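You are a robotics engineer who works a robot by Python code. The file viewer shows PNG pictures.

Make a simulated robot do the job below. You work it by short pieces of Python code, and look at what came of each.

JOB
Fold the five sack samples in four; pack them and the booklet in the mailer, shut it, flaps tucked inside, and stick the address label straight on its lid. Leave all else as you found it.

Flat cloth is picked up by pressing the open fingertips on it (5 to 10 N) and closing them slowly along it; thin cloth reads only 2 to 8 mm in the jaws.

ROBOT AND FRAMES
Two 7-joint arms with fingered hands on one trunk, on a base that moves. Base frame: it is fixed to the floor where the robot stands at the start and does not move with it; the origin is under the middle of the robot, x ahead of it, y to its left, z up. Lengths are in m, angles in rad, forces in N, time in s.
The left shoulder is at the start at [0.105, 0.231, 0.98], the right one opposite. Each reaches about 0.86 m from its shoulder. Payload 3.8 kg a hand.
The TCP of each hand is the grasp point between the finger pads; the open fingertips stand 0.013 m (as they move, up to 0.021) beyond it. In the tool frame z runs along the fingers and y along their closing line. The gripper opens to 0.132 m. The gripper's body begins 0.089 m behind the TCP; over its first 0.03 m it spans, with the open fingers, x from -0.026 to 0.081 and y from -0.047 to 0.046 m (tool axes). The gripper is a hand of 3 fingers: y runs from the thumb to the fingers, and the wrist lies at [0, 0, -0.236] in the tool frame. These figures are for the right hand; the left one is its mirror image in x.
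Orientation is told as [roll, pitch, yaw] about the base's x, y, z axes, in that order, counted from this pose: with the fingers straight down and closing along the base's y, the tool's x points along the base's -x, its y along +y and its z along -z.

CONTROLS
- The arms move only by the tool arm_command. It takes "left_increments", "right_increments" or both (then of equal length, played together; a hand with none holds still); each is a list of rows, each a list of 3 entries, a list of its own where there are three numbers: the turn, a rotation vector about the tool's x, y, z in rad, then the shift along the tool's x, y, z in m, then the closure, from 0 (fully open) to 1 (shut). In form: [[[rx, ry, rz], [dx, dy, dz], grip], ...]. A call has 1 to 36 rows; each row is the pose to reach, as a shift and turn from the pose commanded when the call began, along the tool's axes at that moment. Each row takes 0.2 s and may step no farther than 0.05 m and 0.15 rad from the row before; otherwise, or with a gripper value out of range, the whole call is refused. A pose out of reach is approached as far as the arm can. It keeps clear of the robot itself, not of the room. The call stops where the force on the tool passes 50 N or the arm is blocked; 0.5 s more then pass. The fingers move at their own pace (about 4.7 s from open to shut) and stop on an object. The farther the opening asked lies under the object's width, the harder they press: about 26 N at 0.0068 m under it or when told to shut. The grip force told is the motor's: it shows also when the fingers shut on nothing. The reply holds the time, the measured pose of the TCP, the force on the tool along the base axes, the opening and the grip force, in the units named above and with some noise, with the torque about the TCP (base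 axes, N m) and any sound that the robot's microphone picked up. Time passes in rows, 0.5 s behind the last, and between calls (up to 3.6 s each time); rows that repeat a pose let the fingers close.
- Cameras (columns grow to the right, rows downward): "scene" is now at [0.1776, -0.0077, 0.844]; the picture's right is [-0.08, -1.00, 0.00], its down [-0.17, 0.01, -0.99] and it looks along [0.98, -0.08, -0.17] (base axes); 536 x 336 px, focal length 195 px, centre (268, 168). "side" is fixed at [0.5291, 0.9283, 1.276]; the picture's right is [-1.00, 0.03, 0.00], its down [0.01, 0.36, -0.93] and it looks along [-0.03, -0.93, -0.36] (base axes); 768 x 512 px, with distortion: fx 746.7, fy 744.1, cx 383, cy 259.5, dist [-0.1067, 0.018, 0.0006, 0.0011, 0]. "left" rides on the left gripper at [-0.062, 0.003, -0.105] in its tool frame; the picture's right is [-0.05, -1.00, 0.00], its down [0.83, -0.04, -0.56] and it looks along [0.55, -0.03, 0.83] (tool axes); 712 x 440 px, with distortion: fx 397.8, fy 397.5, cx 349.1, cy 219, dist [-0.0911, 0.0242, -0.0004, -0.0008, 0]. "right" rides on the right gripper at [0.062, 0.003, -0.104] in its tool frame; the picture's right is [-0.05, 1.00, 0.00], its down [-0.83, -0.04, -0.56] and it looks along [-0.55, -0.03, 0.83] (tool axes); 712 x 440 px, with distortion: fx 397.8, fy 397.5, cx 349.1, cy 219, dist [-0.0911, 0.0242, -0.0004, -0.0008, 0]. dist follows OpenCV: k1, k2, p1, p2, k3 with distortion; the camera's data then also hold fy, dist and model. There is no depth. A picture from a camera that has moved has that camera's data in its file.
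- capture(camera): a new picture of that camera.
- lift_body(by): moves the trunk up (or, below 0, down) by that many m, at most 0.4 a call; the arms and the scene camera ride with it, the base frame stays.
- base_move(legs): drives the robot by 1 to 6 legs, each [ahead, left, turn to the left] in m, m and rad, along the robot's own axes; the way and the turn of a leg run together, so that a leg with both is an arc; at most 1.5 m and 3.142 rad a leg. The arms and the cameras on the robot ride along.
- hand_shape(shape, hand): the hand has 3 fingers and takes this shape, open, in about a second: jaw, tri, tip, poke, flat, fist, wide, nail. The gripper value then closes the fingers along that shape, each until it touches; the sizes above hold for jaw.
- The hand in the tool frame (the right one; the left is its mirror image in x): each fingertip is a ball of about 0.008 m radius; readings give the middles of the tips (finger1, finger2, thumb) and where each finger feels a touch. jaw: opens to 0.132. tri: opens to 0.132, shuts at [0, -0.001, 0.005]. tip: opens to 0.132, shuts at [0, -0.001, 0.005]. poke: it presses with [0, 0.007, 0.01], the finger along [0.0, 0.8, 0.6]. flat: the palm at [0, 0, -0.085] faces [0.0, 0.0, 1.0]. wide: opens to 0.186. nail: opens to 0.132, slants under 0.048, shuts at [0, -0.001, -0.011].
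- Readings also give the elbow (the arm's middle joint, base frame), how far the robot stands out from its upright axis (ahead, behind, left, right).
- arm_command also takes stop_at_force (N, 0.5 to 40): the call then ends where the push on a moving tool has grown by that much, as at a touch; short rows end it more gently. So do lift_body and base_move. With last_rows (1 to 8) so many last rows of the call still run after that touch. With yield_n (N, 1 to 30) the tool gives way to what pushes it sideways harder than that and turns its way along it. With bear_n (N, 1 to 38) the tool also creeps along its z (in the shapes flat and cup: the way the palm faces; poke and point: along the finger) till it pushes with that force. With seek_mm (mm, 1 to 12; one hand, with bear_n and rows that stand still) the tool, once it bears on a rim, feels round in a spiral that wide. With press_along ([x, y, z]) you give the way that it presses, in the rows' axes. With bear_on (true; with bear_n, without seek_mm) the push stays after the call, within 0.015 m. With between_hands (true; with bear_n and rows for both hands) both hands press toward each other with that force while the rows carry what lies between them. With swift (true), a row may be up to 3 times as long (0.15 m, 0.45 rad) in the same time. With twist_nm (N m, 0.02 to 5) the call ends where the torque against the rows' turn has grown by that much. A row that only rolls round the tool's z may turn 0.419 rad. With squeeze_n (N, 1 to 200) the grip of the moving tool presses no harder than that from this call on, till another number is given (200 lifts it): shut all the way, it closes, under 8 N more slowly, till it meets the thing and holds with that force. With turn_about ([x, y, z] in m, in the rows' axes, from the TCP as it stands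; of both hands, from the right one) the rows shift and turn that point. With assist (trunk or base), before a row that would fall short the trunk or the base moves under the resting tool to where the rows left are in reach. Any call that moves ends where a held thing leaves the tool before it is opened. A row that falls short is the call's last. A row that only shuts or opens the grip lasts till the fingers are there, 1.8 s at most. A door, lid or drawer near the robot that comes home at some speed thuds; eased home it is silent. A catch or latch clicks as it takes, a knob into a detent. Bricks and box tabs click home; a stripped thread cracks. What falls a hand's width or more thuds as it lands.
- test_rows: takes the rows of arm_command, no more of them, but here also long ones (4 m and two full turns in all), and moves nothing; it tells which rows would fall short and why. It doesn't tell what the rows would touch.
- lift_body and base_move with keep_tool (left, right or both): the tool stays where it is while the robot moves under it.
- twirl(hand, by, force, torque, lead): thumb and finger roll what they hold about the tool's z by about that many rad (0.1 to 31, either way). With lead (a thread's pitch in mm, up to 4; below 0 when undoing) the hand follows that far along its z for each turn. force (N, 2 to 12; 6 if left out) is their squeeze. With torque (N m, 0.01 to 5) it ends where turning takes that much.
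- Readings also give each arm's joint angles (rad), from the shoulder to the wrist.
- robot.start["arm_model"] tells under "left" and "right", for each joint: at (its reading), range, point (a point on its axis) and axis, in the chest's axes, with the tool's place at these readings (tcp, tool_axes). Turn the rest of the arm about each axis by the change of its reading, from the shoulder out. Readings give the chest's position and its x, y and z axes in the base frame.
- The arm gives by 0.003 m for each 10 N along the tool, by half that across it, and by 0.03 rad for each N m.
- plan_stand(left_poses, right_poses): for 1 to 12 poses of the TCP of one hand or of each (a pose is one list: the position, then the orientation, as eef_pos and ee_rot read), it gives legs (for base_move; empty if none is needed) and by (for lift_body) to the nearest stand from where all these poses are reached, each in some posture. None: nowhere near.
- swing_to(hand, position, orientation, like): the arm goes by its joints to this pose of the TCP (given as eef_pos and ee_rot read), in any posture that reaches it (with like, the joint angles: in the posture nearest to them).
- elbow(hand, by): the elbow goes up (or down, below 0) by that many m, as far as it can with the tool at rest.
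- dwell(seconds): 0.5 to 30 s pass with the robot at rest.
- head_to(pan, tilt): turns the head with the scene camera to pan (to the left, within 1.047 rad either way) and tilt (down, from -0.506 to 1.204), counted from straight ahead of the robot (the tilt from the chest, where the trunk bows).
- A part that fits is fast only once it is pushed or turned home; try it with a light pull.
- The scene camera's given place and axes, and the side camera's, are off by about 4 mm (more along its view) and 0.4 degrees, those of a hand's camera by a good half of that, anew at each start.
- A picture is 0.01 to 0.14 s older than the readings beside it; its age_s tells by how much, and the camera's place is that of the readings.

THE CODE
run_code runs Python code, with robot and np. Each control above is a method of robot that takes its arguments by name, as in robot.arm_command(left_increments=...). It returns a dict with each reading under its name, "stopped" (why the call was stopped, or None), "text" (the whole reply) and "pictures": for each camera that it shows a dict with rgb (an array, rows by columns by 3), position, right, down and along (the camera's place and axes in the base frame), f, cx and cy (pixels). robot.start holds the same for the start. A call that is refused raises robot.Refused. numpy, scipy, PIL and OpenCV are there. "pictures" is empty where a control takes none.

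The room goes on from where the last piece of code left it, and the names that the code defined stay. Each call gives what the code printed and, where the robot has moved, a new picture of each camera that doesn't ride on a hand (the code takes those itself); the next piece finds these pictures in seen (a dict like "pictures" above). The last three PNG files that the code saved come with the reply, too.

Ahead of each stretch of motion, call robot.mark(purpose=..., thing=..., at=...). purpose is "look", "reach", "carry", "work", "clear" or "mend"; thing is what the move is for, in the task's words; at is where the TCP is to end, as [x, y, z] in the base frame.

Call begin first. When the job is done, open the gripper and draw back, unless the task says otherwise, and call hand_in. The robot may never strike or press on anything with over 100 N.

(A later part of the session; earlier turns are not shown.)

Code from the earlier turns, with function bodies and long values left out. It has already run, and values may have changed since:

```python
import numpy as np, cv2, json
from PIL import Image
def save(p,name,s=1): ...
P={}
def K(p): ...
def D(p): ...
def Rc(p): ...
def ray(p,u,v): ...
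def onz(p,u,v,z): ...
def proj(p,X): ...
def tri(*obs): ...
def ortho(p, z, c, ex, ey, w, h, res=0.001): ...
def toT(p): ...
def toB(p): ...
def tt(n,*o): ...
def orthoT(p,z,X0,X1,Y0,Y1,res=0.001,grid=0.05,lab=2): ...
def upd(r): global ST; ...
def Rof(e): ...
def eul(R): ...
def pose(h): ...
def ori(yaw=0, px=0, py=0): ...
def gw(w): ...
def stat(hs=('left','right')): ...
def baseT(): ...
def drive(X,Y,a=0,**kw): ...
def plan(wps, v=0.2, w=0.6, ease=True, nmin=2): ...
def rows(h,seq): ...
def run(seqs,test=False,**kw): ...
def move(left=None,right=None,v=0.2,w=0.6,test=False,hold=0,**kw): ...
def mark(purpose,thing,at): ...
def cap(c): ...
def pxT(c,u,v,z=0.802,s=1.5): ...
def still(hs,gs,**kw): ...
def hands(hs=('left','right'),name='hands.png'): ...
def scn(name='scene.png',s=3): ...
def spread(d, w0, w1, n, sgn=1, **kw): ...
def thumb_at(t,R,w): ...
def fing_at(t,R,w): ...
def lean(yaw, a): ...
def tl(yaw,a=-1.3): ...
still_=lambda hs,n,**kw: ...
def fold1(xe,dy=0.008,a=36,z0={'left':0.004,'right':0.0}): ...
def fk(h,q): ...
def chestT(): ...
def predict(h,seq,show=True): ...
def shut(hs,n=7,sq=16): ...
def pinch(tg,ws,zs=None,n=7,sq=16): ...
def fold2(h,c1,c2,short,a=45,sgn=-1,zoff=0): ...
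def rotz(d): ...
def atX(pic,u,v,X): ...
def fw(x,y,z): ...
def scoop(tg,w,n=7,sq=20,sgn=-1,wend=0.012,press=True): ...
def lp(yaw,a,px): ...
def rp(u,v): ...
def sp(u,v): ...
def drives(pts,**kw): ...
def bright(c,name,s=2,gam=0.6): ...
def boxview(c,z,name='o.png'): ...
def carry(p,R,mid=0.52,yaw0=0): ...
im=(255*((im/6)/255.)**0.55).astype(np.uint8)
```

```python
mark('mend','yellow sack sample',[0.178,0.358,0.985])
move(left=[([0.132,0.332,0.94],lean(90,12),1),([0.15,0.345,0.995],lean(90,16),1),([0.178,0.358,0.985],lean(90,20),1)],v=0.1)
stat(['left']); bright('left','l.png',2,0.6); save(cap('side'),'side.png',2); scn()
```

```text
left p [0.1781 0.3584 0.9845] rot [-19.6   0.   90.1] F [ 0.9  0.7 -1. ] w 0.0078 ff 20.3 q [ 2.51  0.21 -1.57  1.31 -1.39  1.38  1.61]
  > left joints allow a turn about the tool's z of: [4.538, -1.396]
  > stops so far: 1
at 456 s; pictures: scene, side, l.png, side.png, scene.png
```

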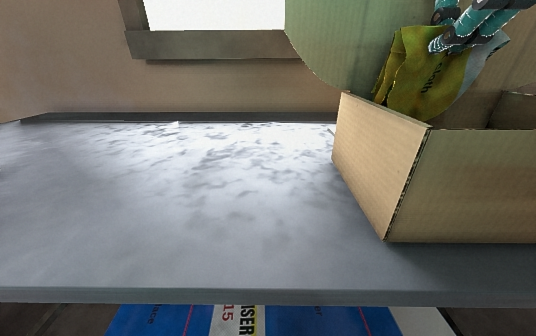

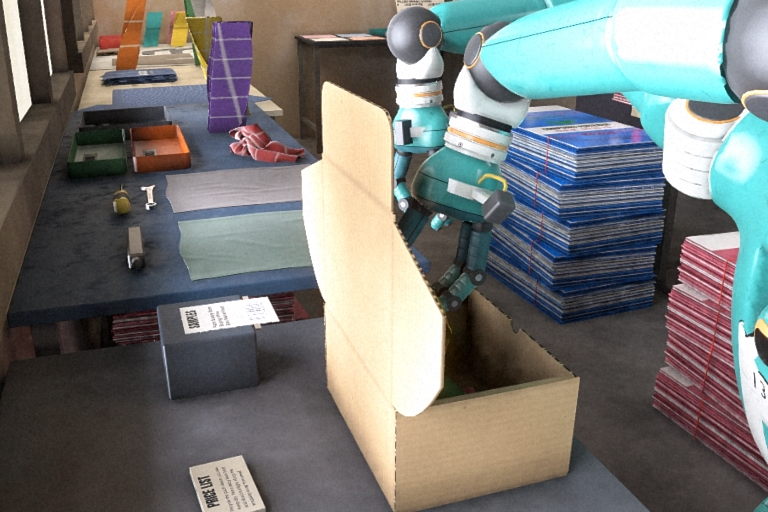

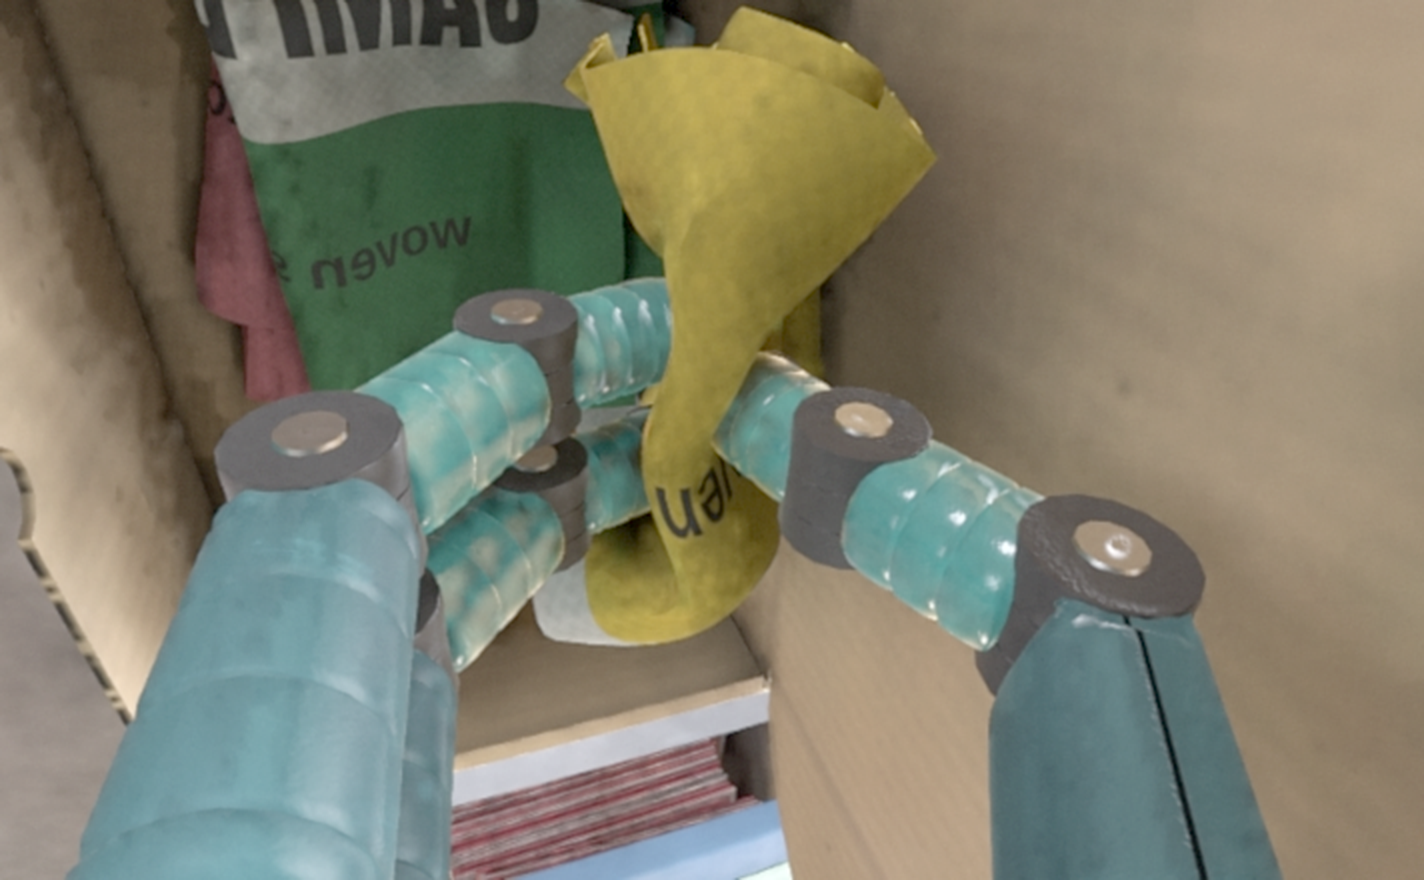

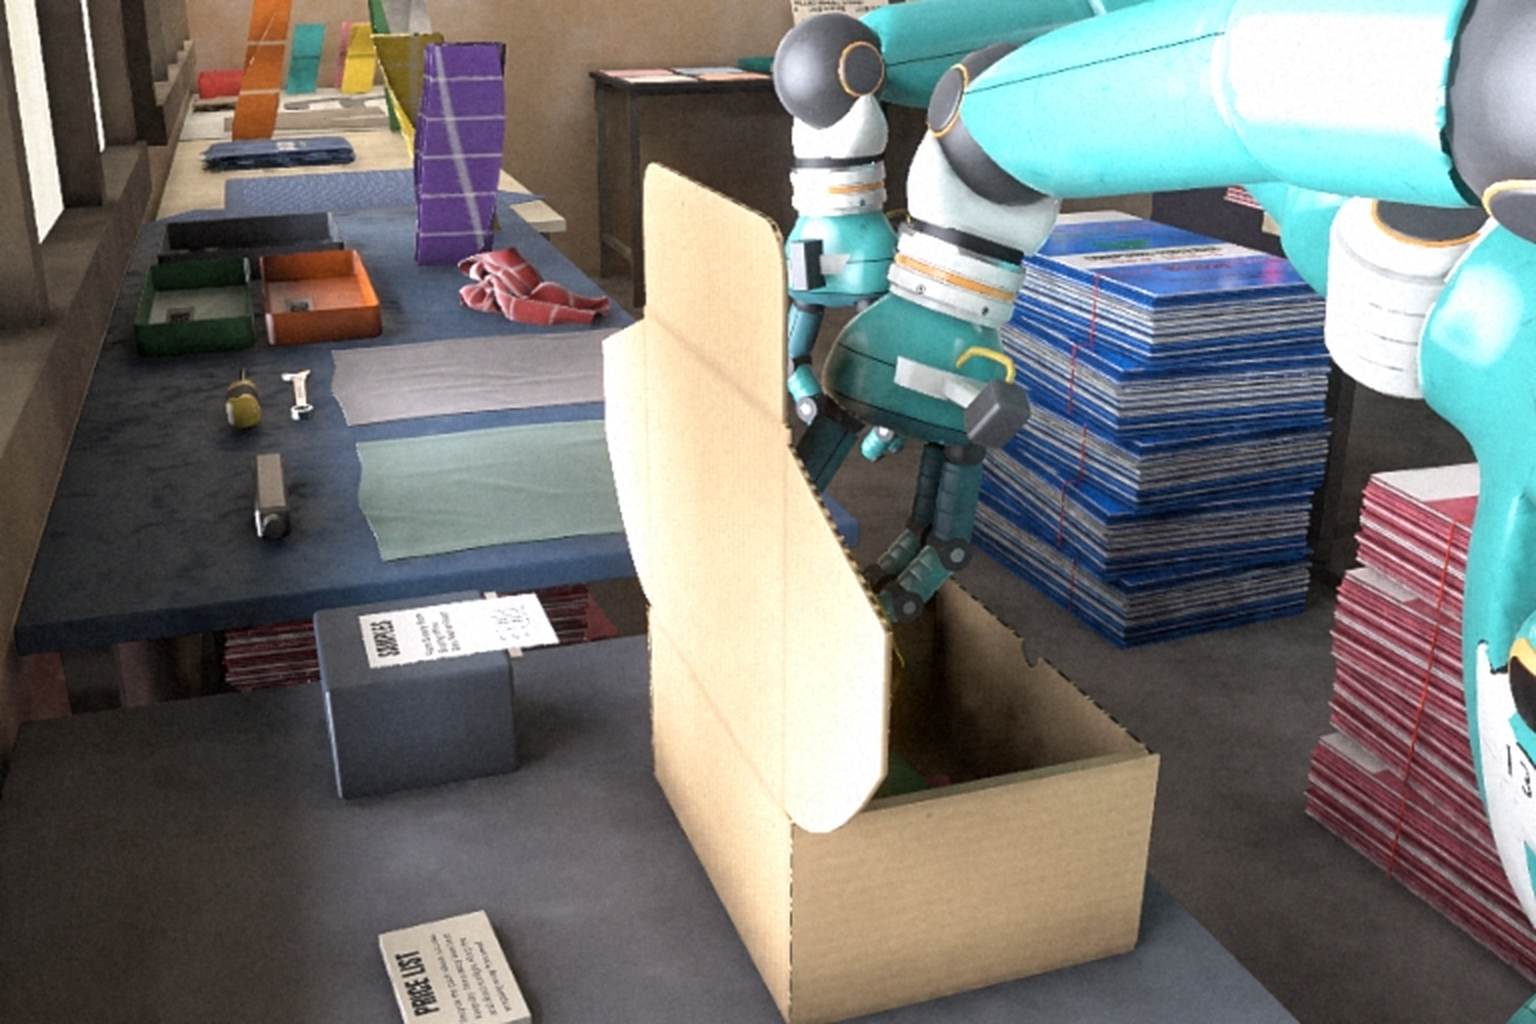

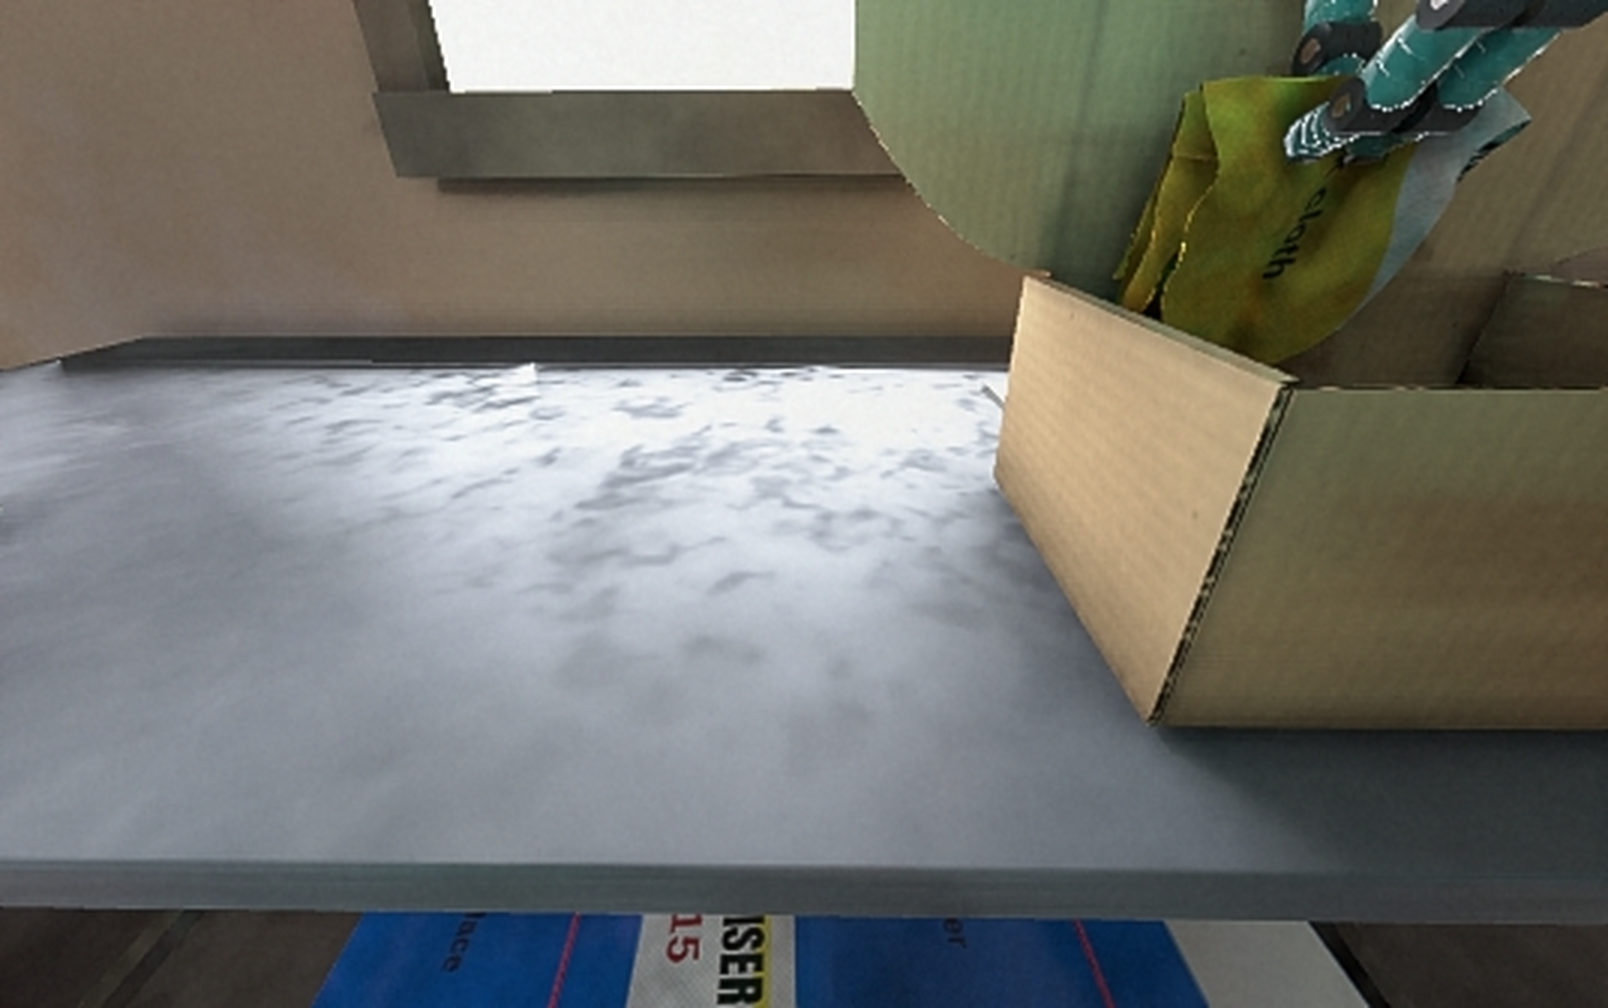

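```python
mark('mend','yellow sack sample',[0.124,0.328,0.895])
move(left=[([0.183,0.36,0.957],lean(90,20),1),([0.168,0.352,0.944],lean(90,20),1),([0.144,0.339,0.927],lean(90,19),1),([0.126,0.329,0.90],lean(90,13),1)],v=0.07)
stat(['left']); bright('left','l.png',2,0.6); boxview('left',0.835)
```

```text
left p [0.1257 0.3287 0.9001] rot [-13.2   0.3  89.8] F [ 0.8  0.4 -1. ] w 0.0078 ff 20.2 q [ 2.4   0.07 -1.59  1.31 -1.4   1.31  1.71]
  > left joints allow a turn about the tool's z of: [4.712, -1.745]
  > stops so far: 1
at 459 s; pictures: scene, side, l.png, o.png
```

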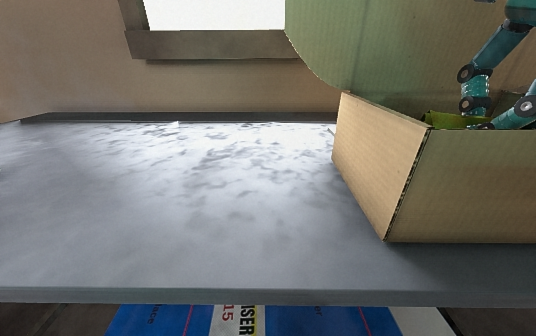

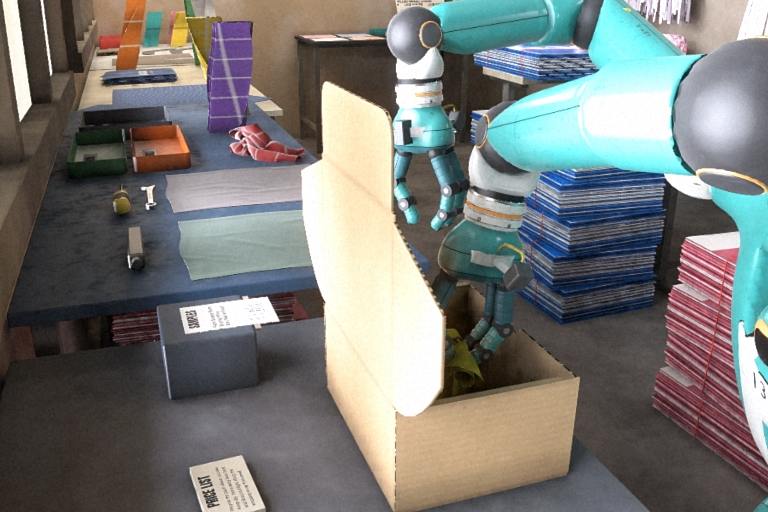

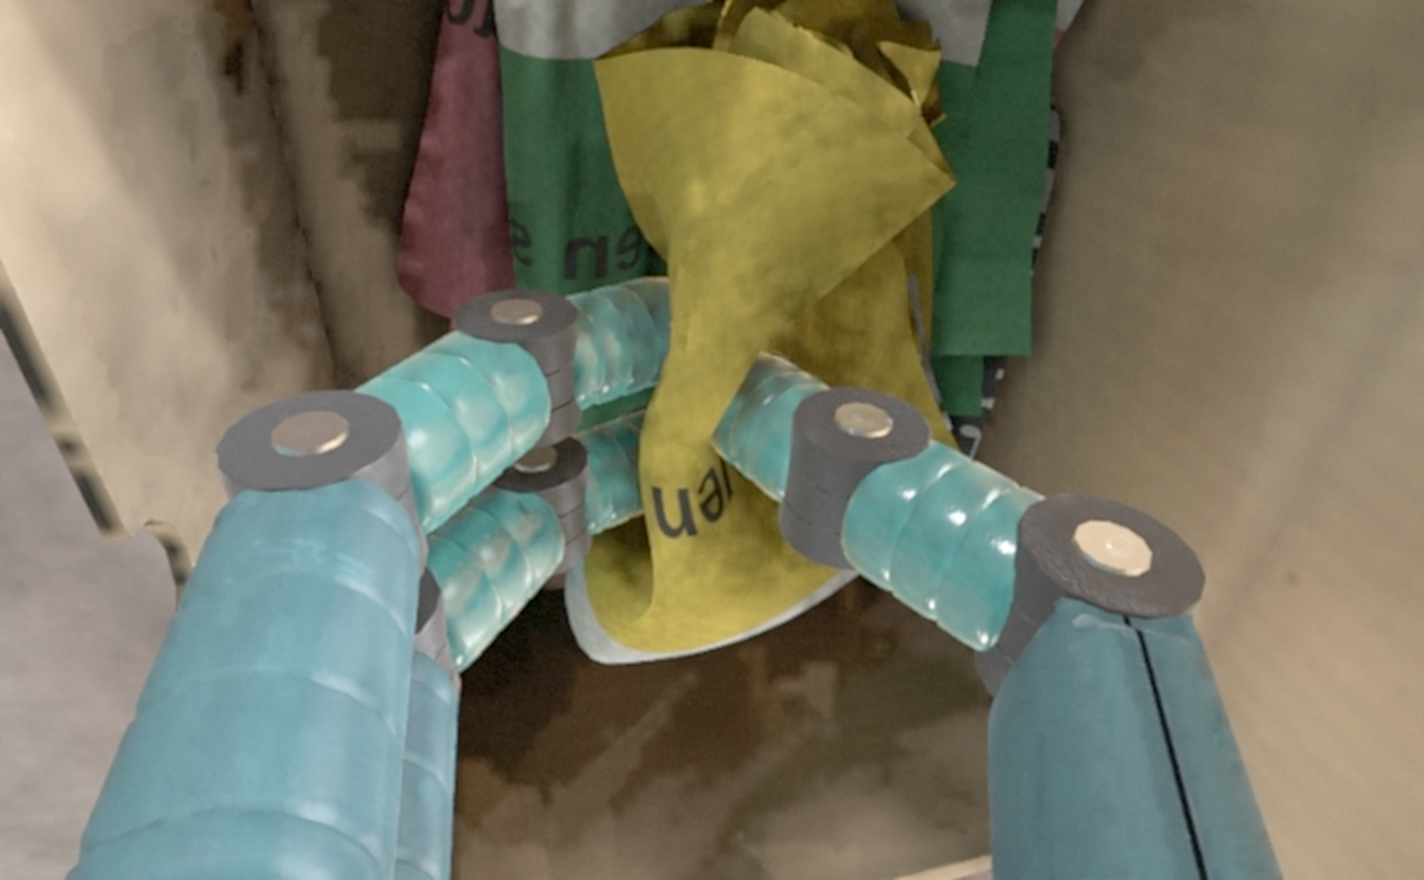

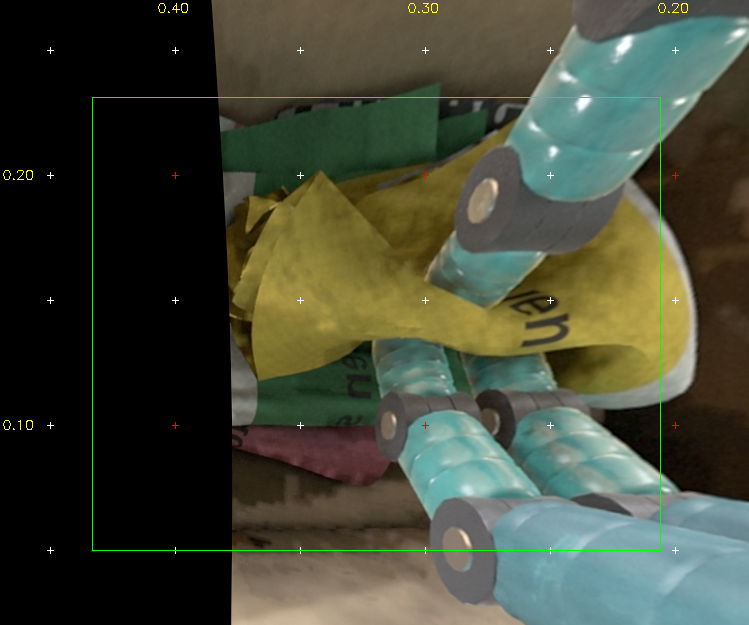

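```python
def avg(c,n=6,gam=0.55):
    im=np.mean([cap(c)['rgb'].astype(float) for i in range(n)],0)
    return (255*(im/255.)**gam).astype(np.uint8)
def zoom(c,u0,u1,v0,v1,s,name,gam=0.55):
    im=avg(c,6,gam); Image.fromarray(im[v0:v1,u0:u1]).resize(((u1-u0)*s,(v1-v0)*s),Image.LANCZOS).save(name)
zoom('right',420,600,250,400,7,'r.png',0.45); zoom('side',420,560,290,420,8,'s.png',0.45); zoom('left',270,560,0,240,5,'z.png')
```

```text
at 459 s; pictures: r.png, s.png, z.png
```

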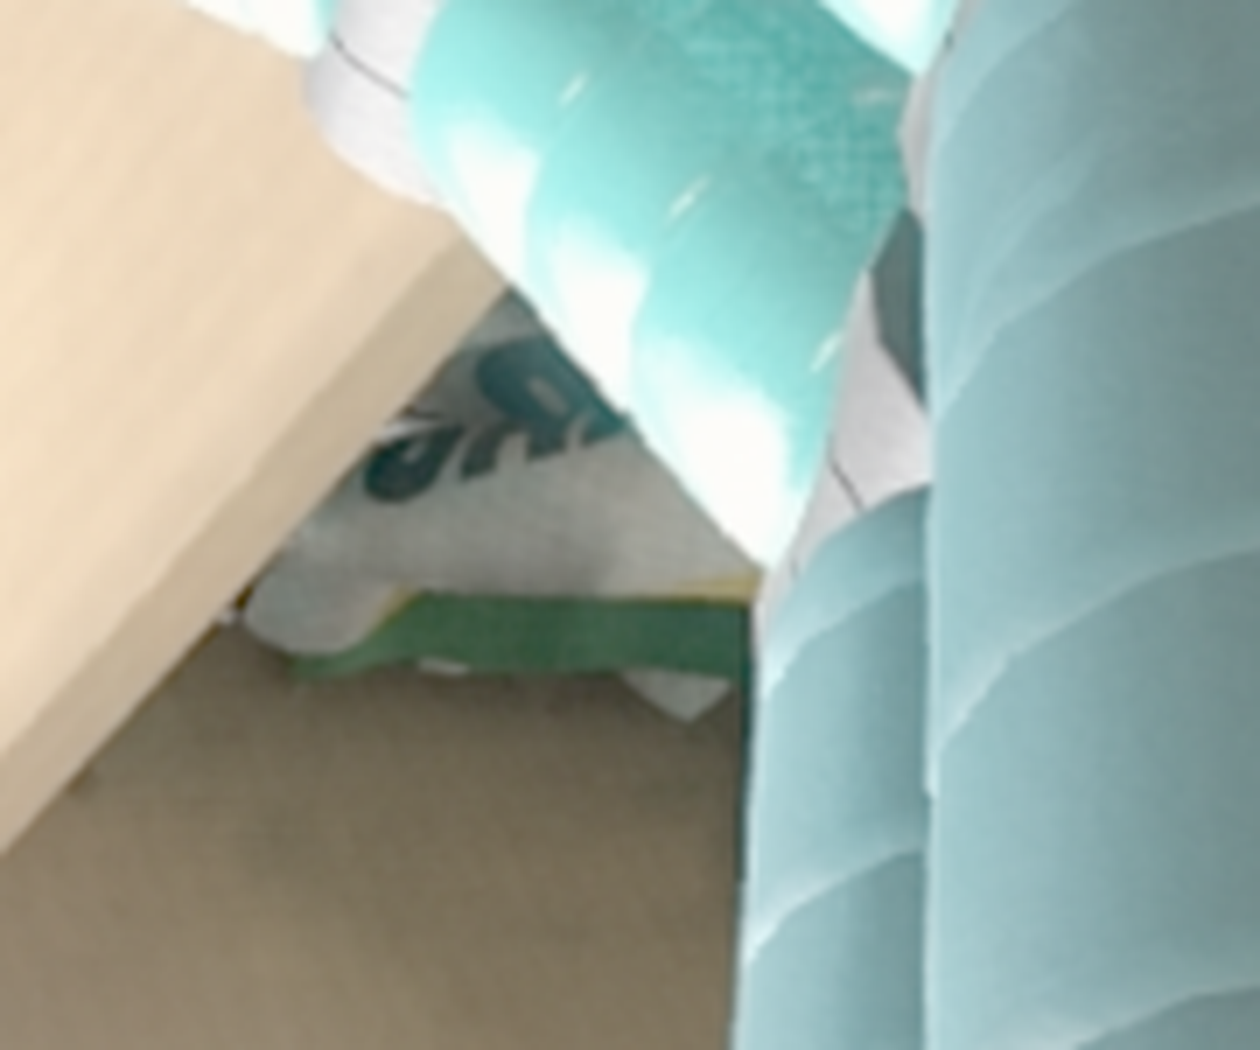

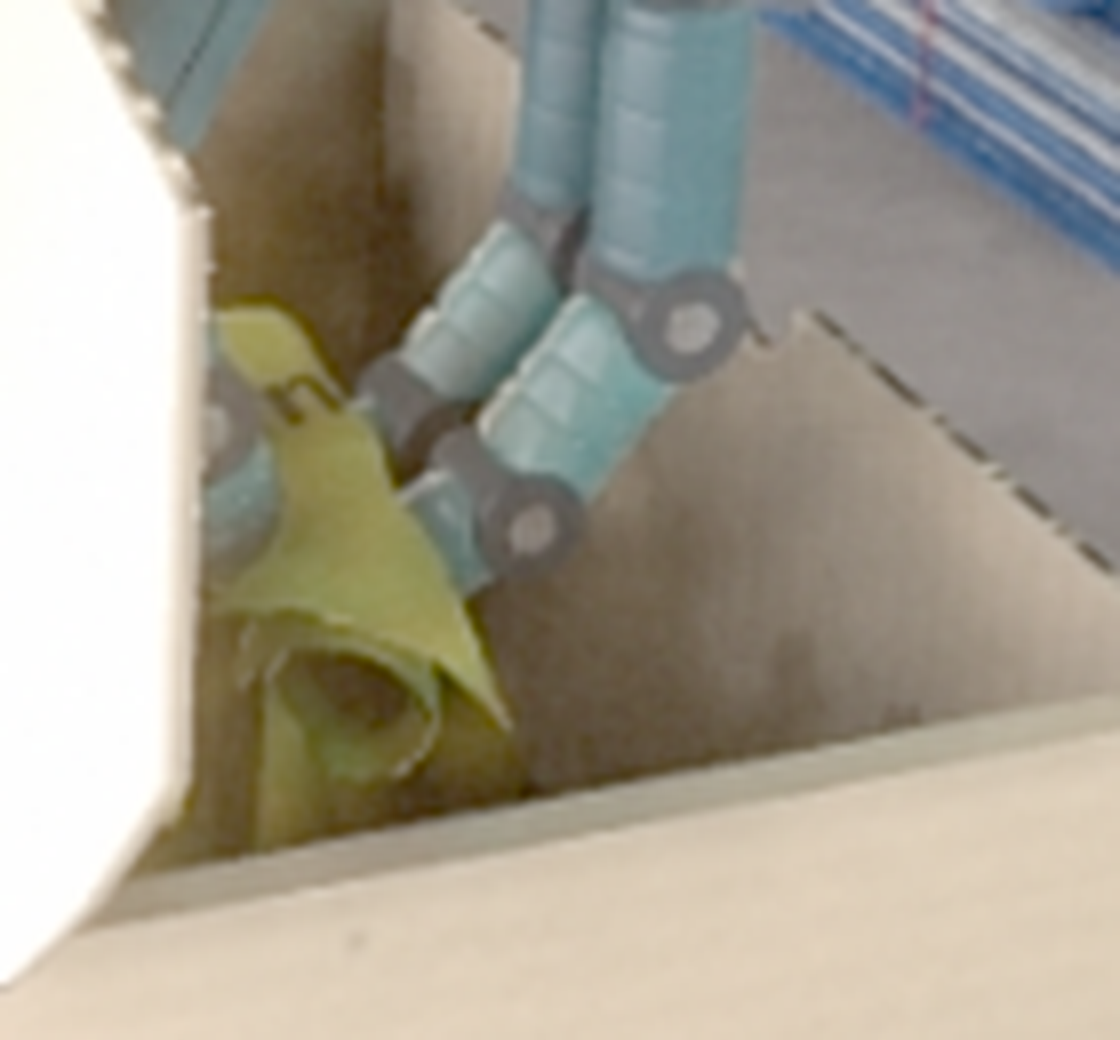

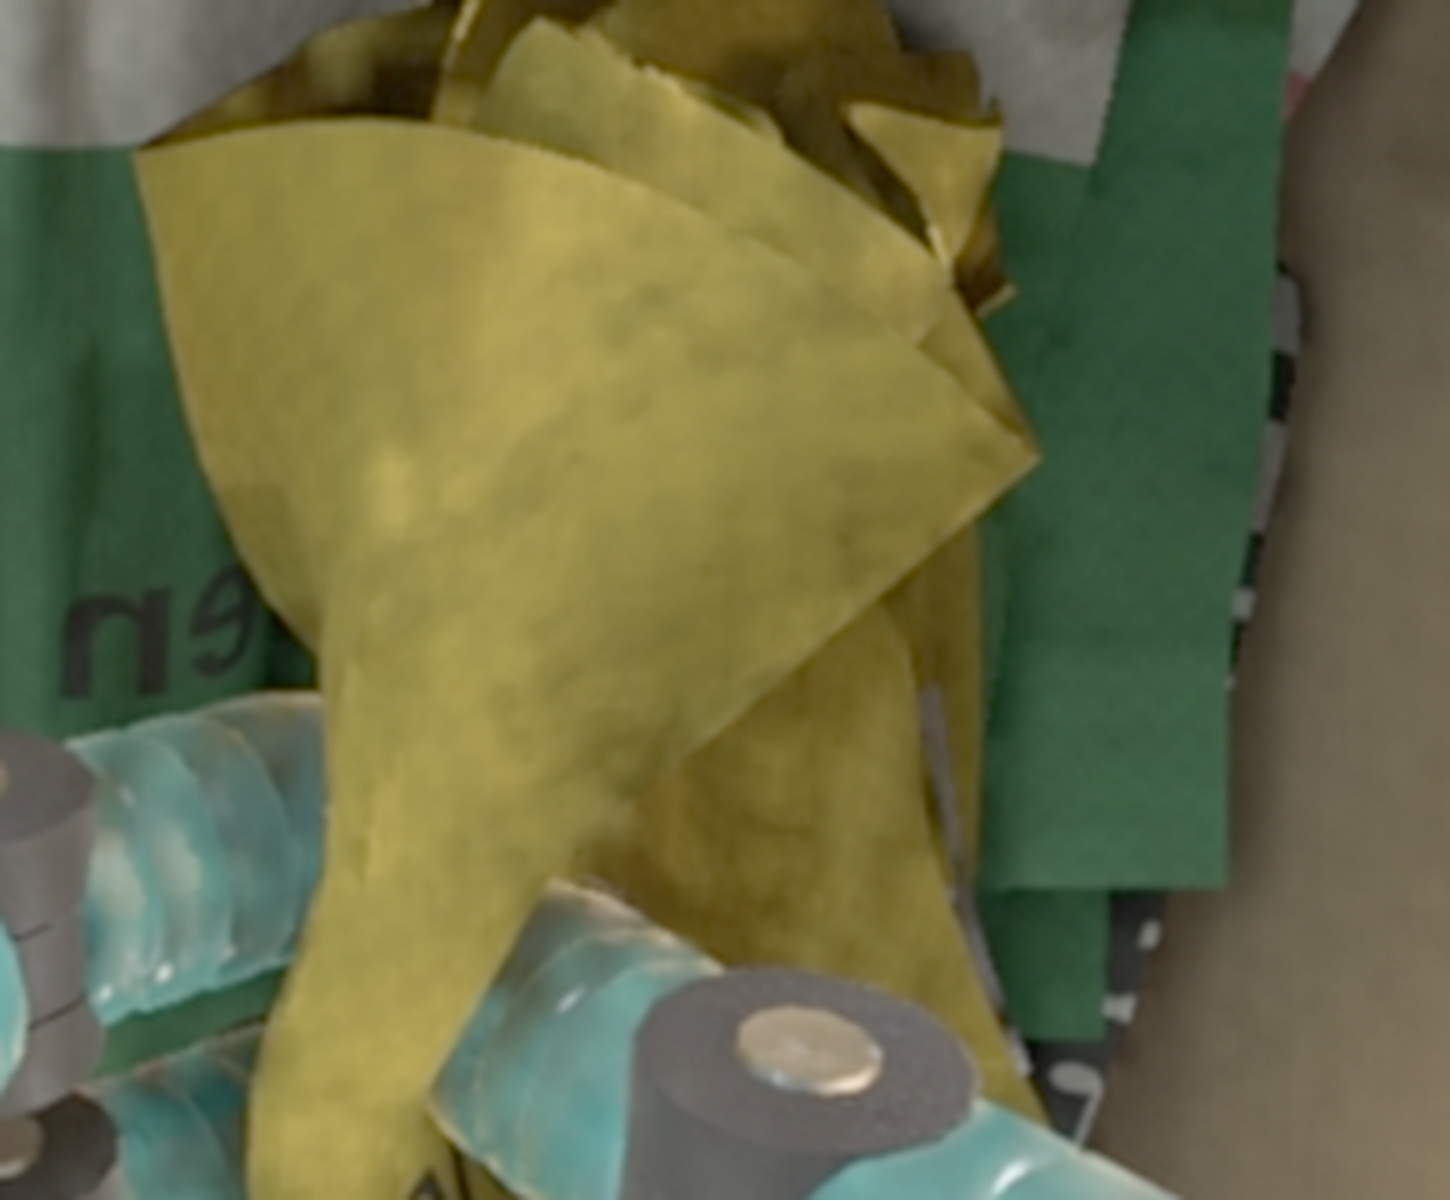

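```python
mark('carry','yellow sack sample',[0.117,0.32,0.858])
move(left=[([0.119,0.323,0.88],lean(90,9),1),([0.117,0.32,0.858],lean(90,6),1)],v=0.06)
stat(['left']); bright('left','l.png',2,0.6); boxview('left',0.835)
```

```text
left p [0.1175 0.3207 0.8576] rot [-5.8 -0.1 90.2] F [ 0.3  0.1 -0.6] w 0.0078 ff 20.0 q [ 2.3   0.   -1.6   1.18 -1.35  1.31  1.61]
  > left joints allow a turn about the tool's z of: [4.538, -1.396]
  > stops so far: 1
at 460 s; pictures: scene, side, l.png, o.png
```

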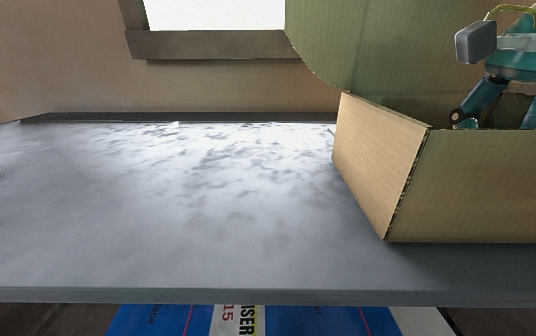

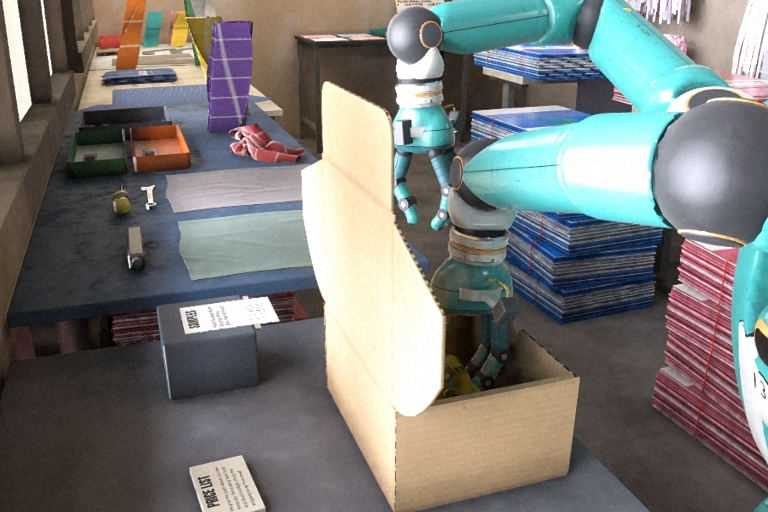

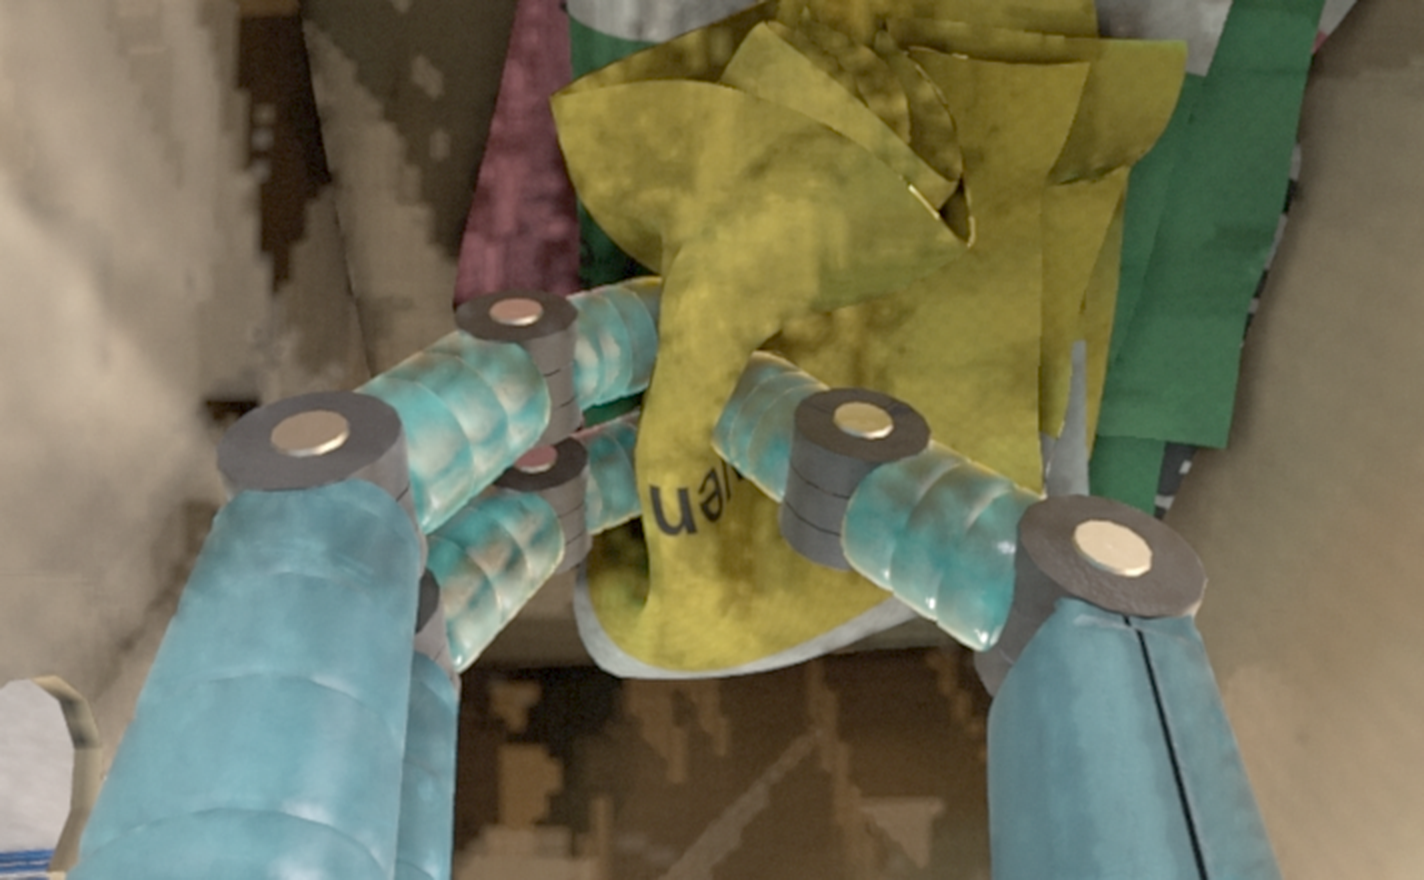

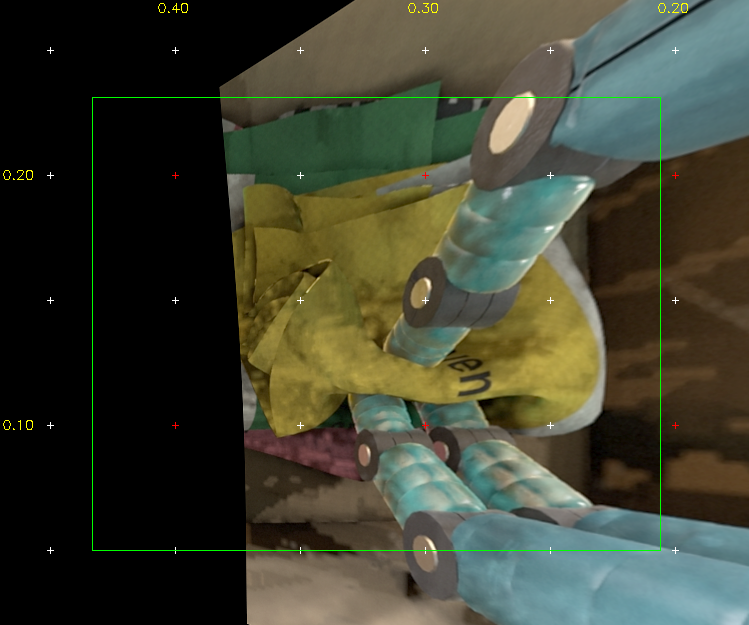

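```python
mark('clear','yellow sack sample',[0.14,0.365,0.975])
move(left=[([0.123,0.321,0.856],lean(90,3),1)],v=0.05)
run({'left':[(*pose('left'),gw(0.028))]*2})
move(left=[([0.122,0.322,0.885],lean(90,3),gw(0.03)),([0.14,0.365,0.975],lean(90,3),gw(0.04))],v=[0.06,0.15])
stat(['left']); bright('left','l.png',2,0.6); boxview('left',0.835)
```

```text
left p [0.1404 0.365  0.9748] rot [-2.8  0.  89.4] F [ 0.7  0.1 -0.7] w 0.0384 ff 0.1 q [ 2.41  0.21 -1.46  1.23 -1.22  1.49  1.49]
  > left joints allow a turn about the tool's z of: [4.538, -1.571]
  > stops so far: 1
at 464 s; pictures: scene, side, l.png, o.png
```

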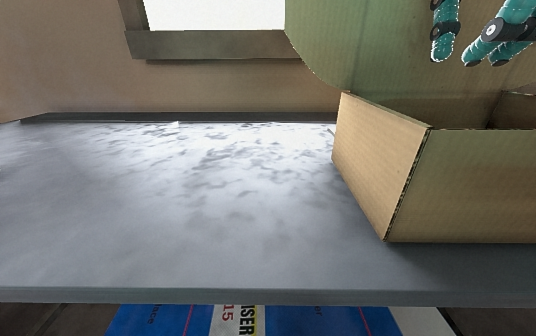

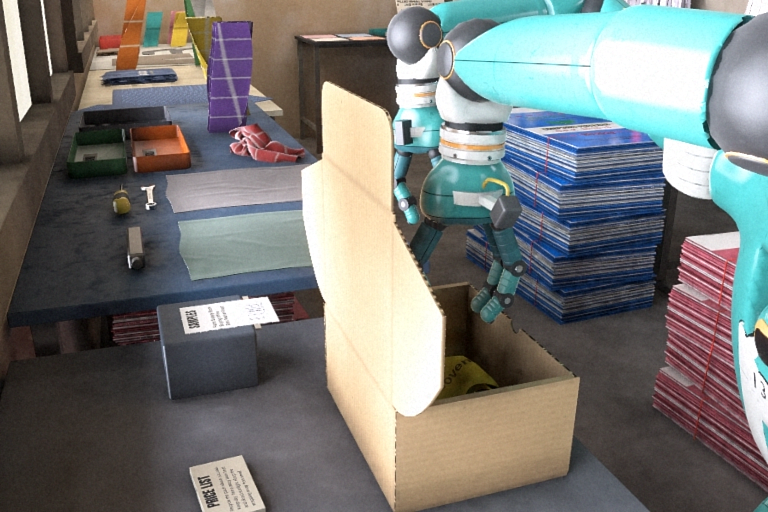

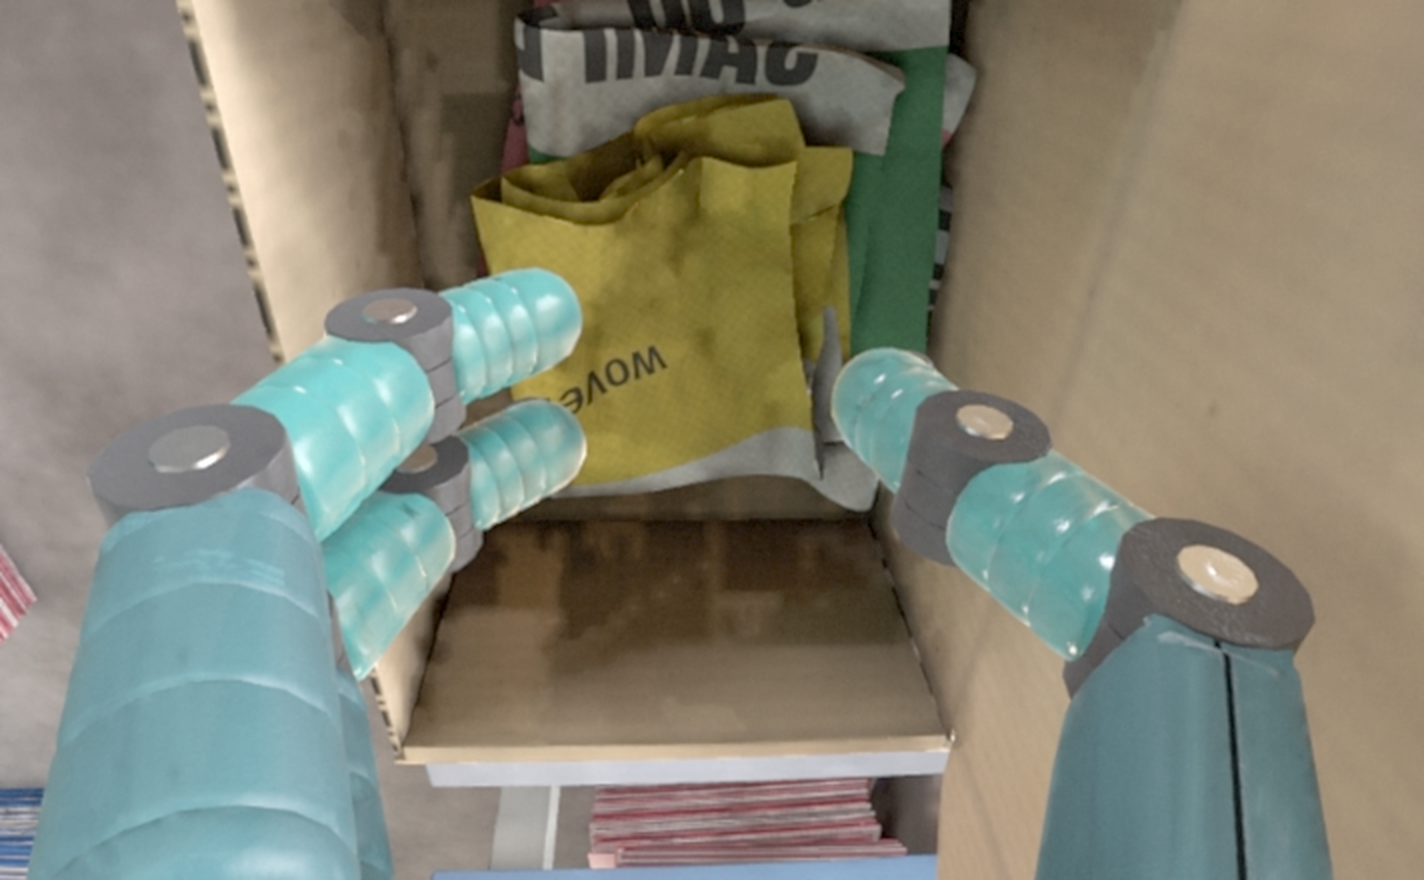

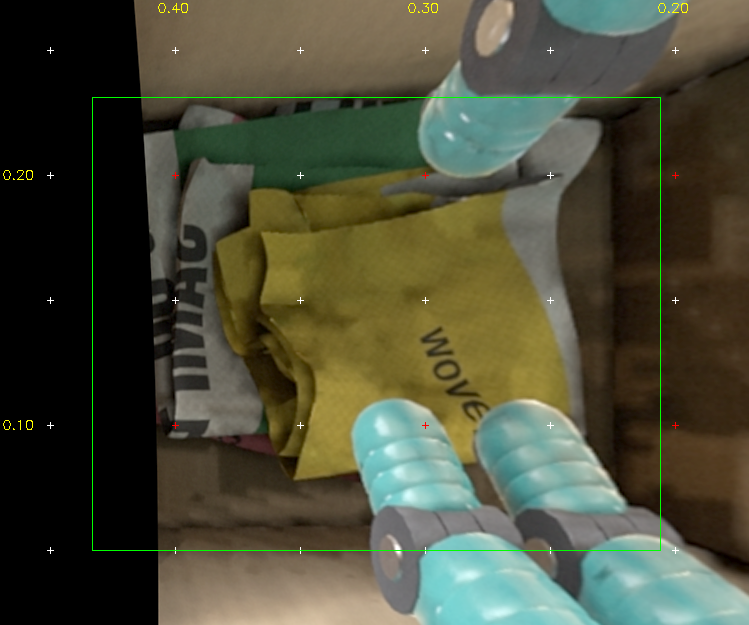

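```python
zoom('left',220,480,0,260,5,'z.png',0.6)
```

```text
at 464 s; pictures: z.png
```

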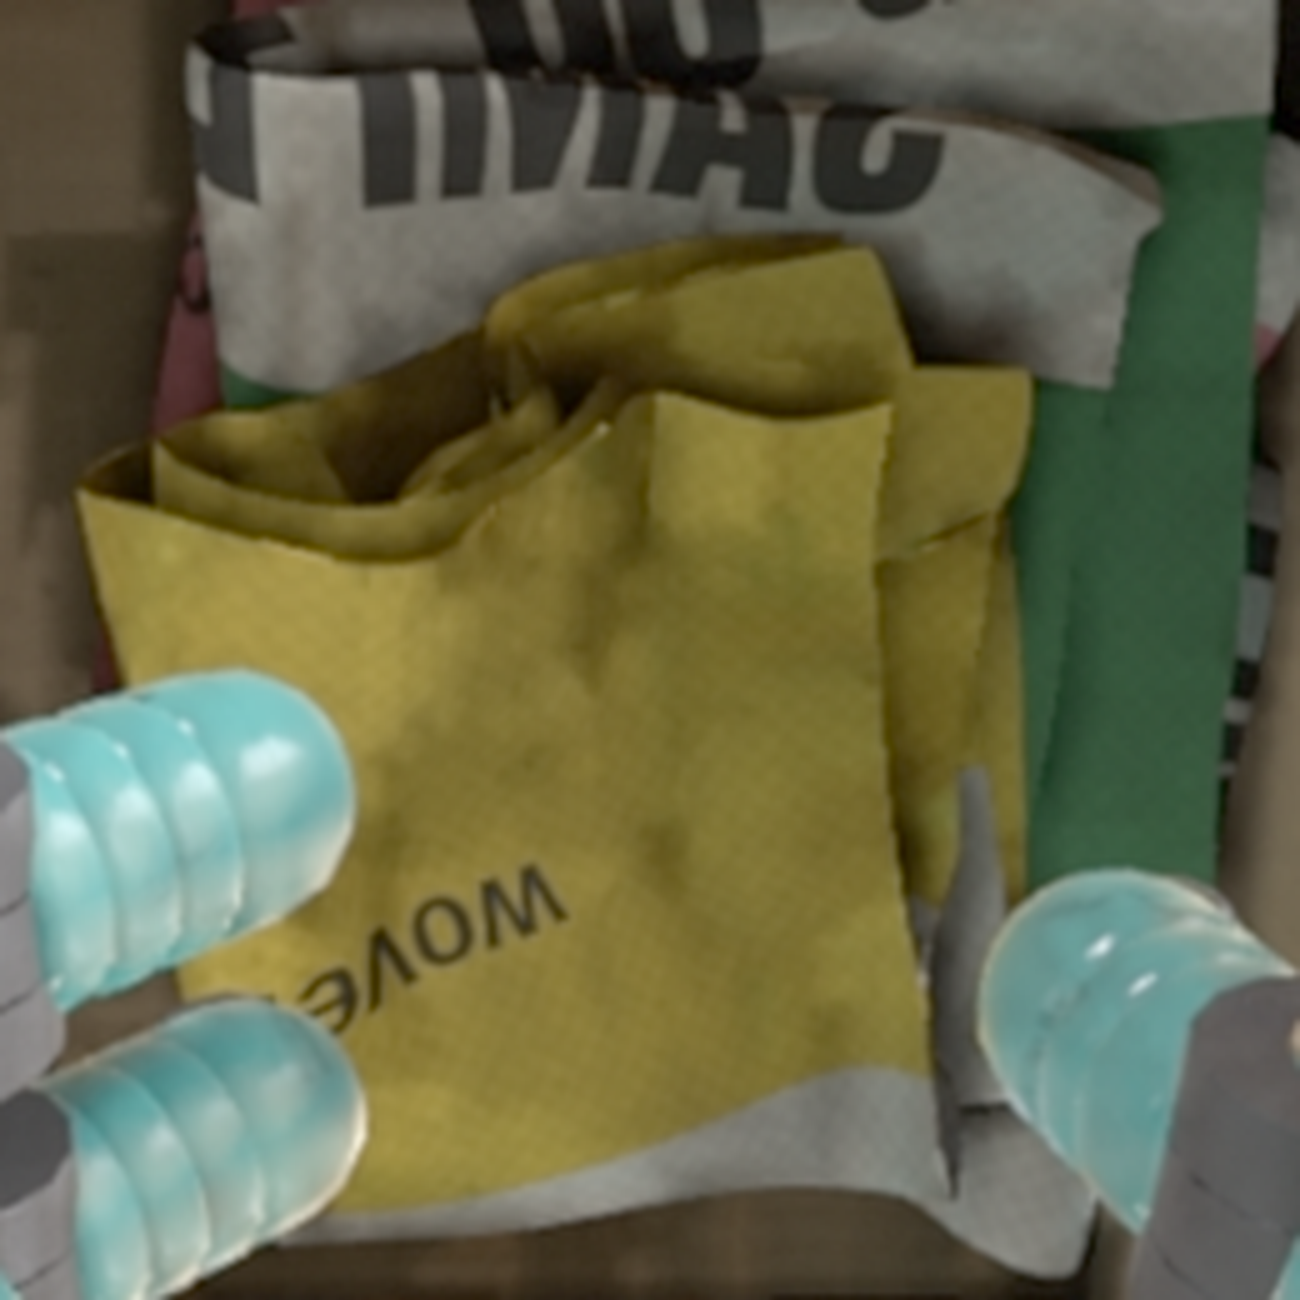

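```python
mark('reach','blue sack sample',[0.11,0.99,0.90])
wp=[([0.13,0.50,0.99],lean(108,2),gw(0.04)),([0.11,0.78,0.96],lean(155,0),gw(0.04)),([0.108,0.99,0.90],tl(186,-0.4),gw(0.04))]
s=plan({'left':wp},0.25,0.65); o=predict('left',s['left'])
if max(x[3] for x in o)<0.002:
    run(s); stat(['left']); bright('left','l.png',2,0.9)
    Image.fromarray(orthoT(P['left'],0.815,-0.02,0.26,0.86,1.16,res=0.0004)).save('o.png')
```

```text
[ 2.4   0.29 -1.46  1.34 -1.21  1.49  1.57] elb [0.086 0.683 1.228] wr [0.127 0.387 1.215] 0.0
[ 2.39  0.7  -1.49  1.8  -1.17  1.45  1.93] elb [0.09  0.813 1.253] wr [0.121 0.516 1.226] 0.0
[ 2.36  1.07 -1.54  2.09 -1.17  1.42  2.17] elb [0.054 0.926 1.253] wr [0.114 0.635 1.217] 0.0
[ 2.31  1.45 -1.62  2.24 -1.21  1.42  2.28] elb [-0.019  1.022  1.234] wr [0.11  0.754 1.2  ] 0.0
[ 2.22  1.8  -1.71  2.22 -1.31  1.43  2.23] elb [-0.112  1.081  1.205] wr [0.109 0.881 1.173] 0.0
[ 2.12  1.97 -1.8   2.05 -1.37  1.37  2.13] elb [-0.167  1.096  1.19 ] wr [0.108 0.992 1.136] 0.0
[ 2.12  1.97 -1.8   2.05 -1.37  1.37  2.13] elb [-0.167  1.096  1.19 ] wr [0.108 0.992 1.136] 0.0
left p [0.1039 0.9899 0.9006] rot [   0.5   -0.1 -173.7] F [ 0.4 -0.1 -0.8] w 0.0384 ff 0.1 q [ 2.06  1.98 -1.75  2.06 -1.37  1.36  2.14]
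  > left joints allow a turn about the tool's z of: [5.061, -0.873]
  > stops so far: 1
at 468 s; pictures: scene, side, l.png, o.png
```

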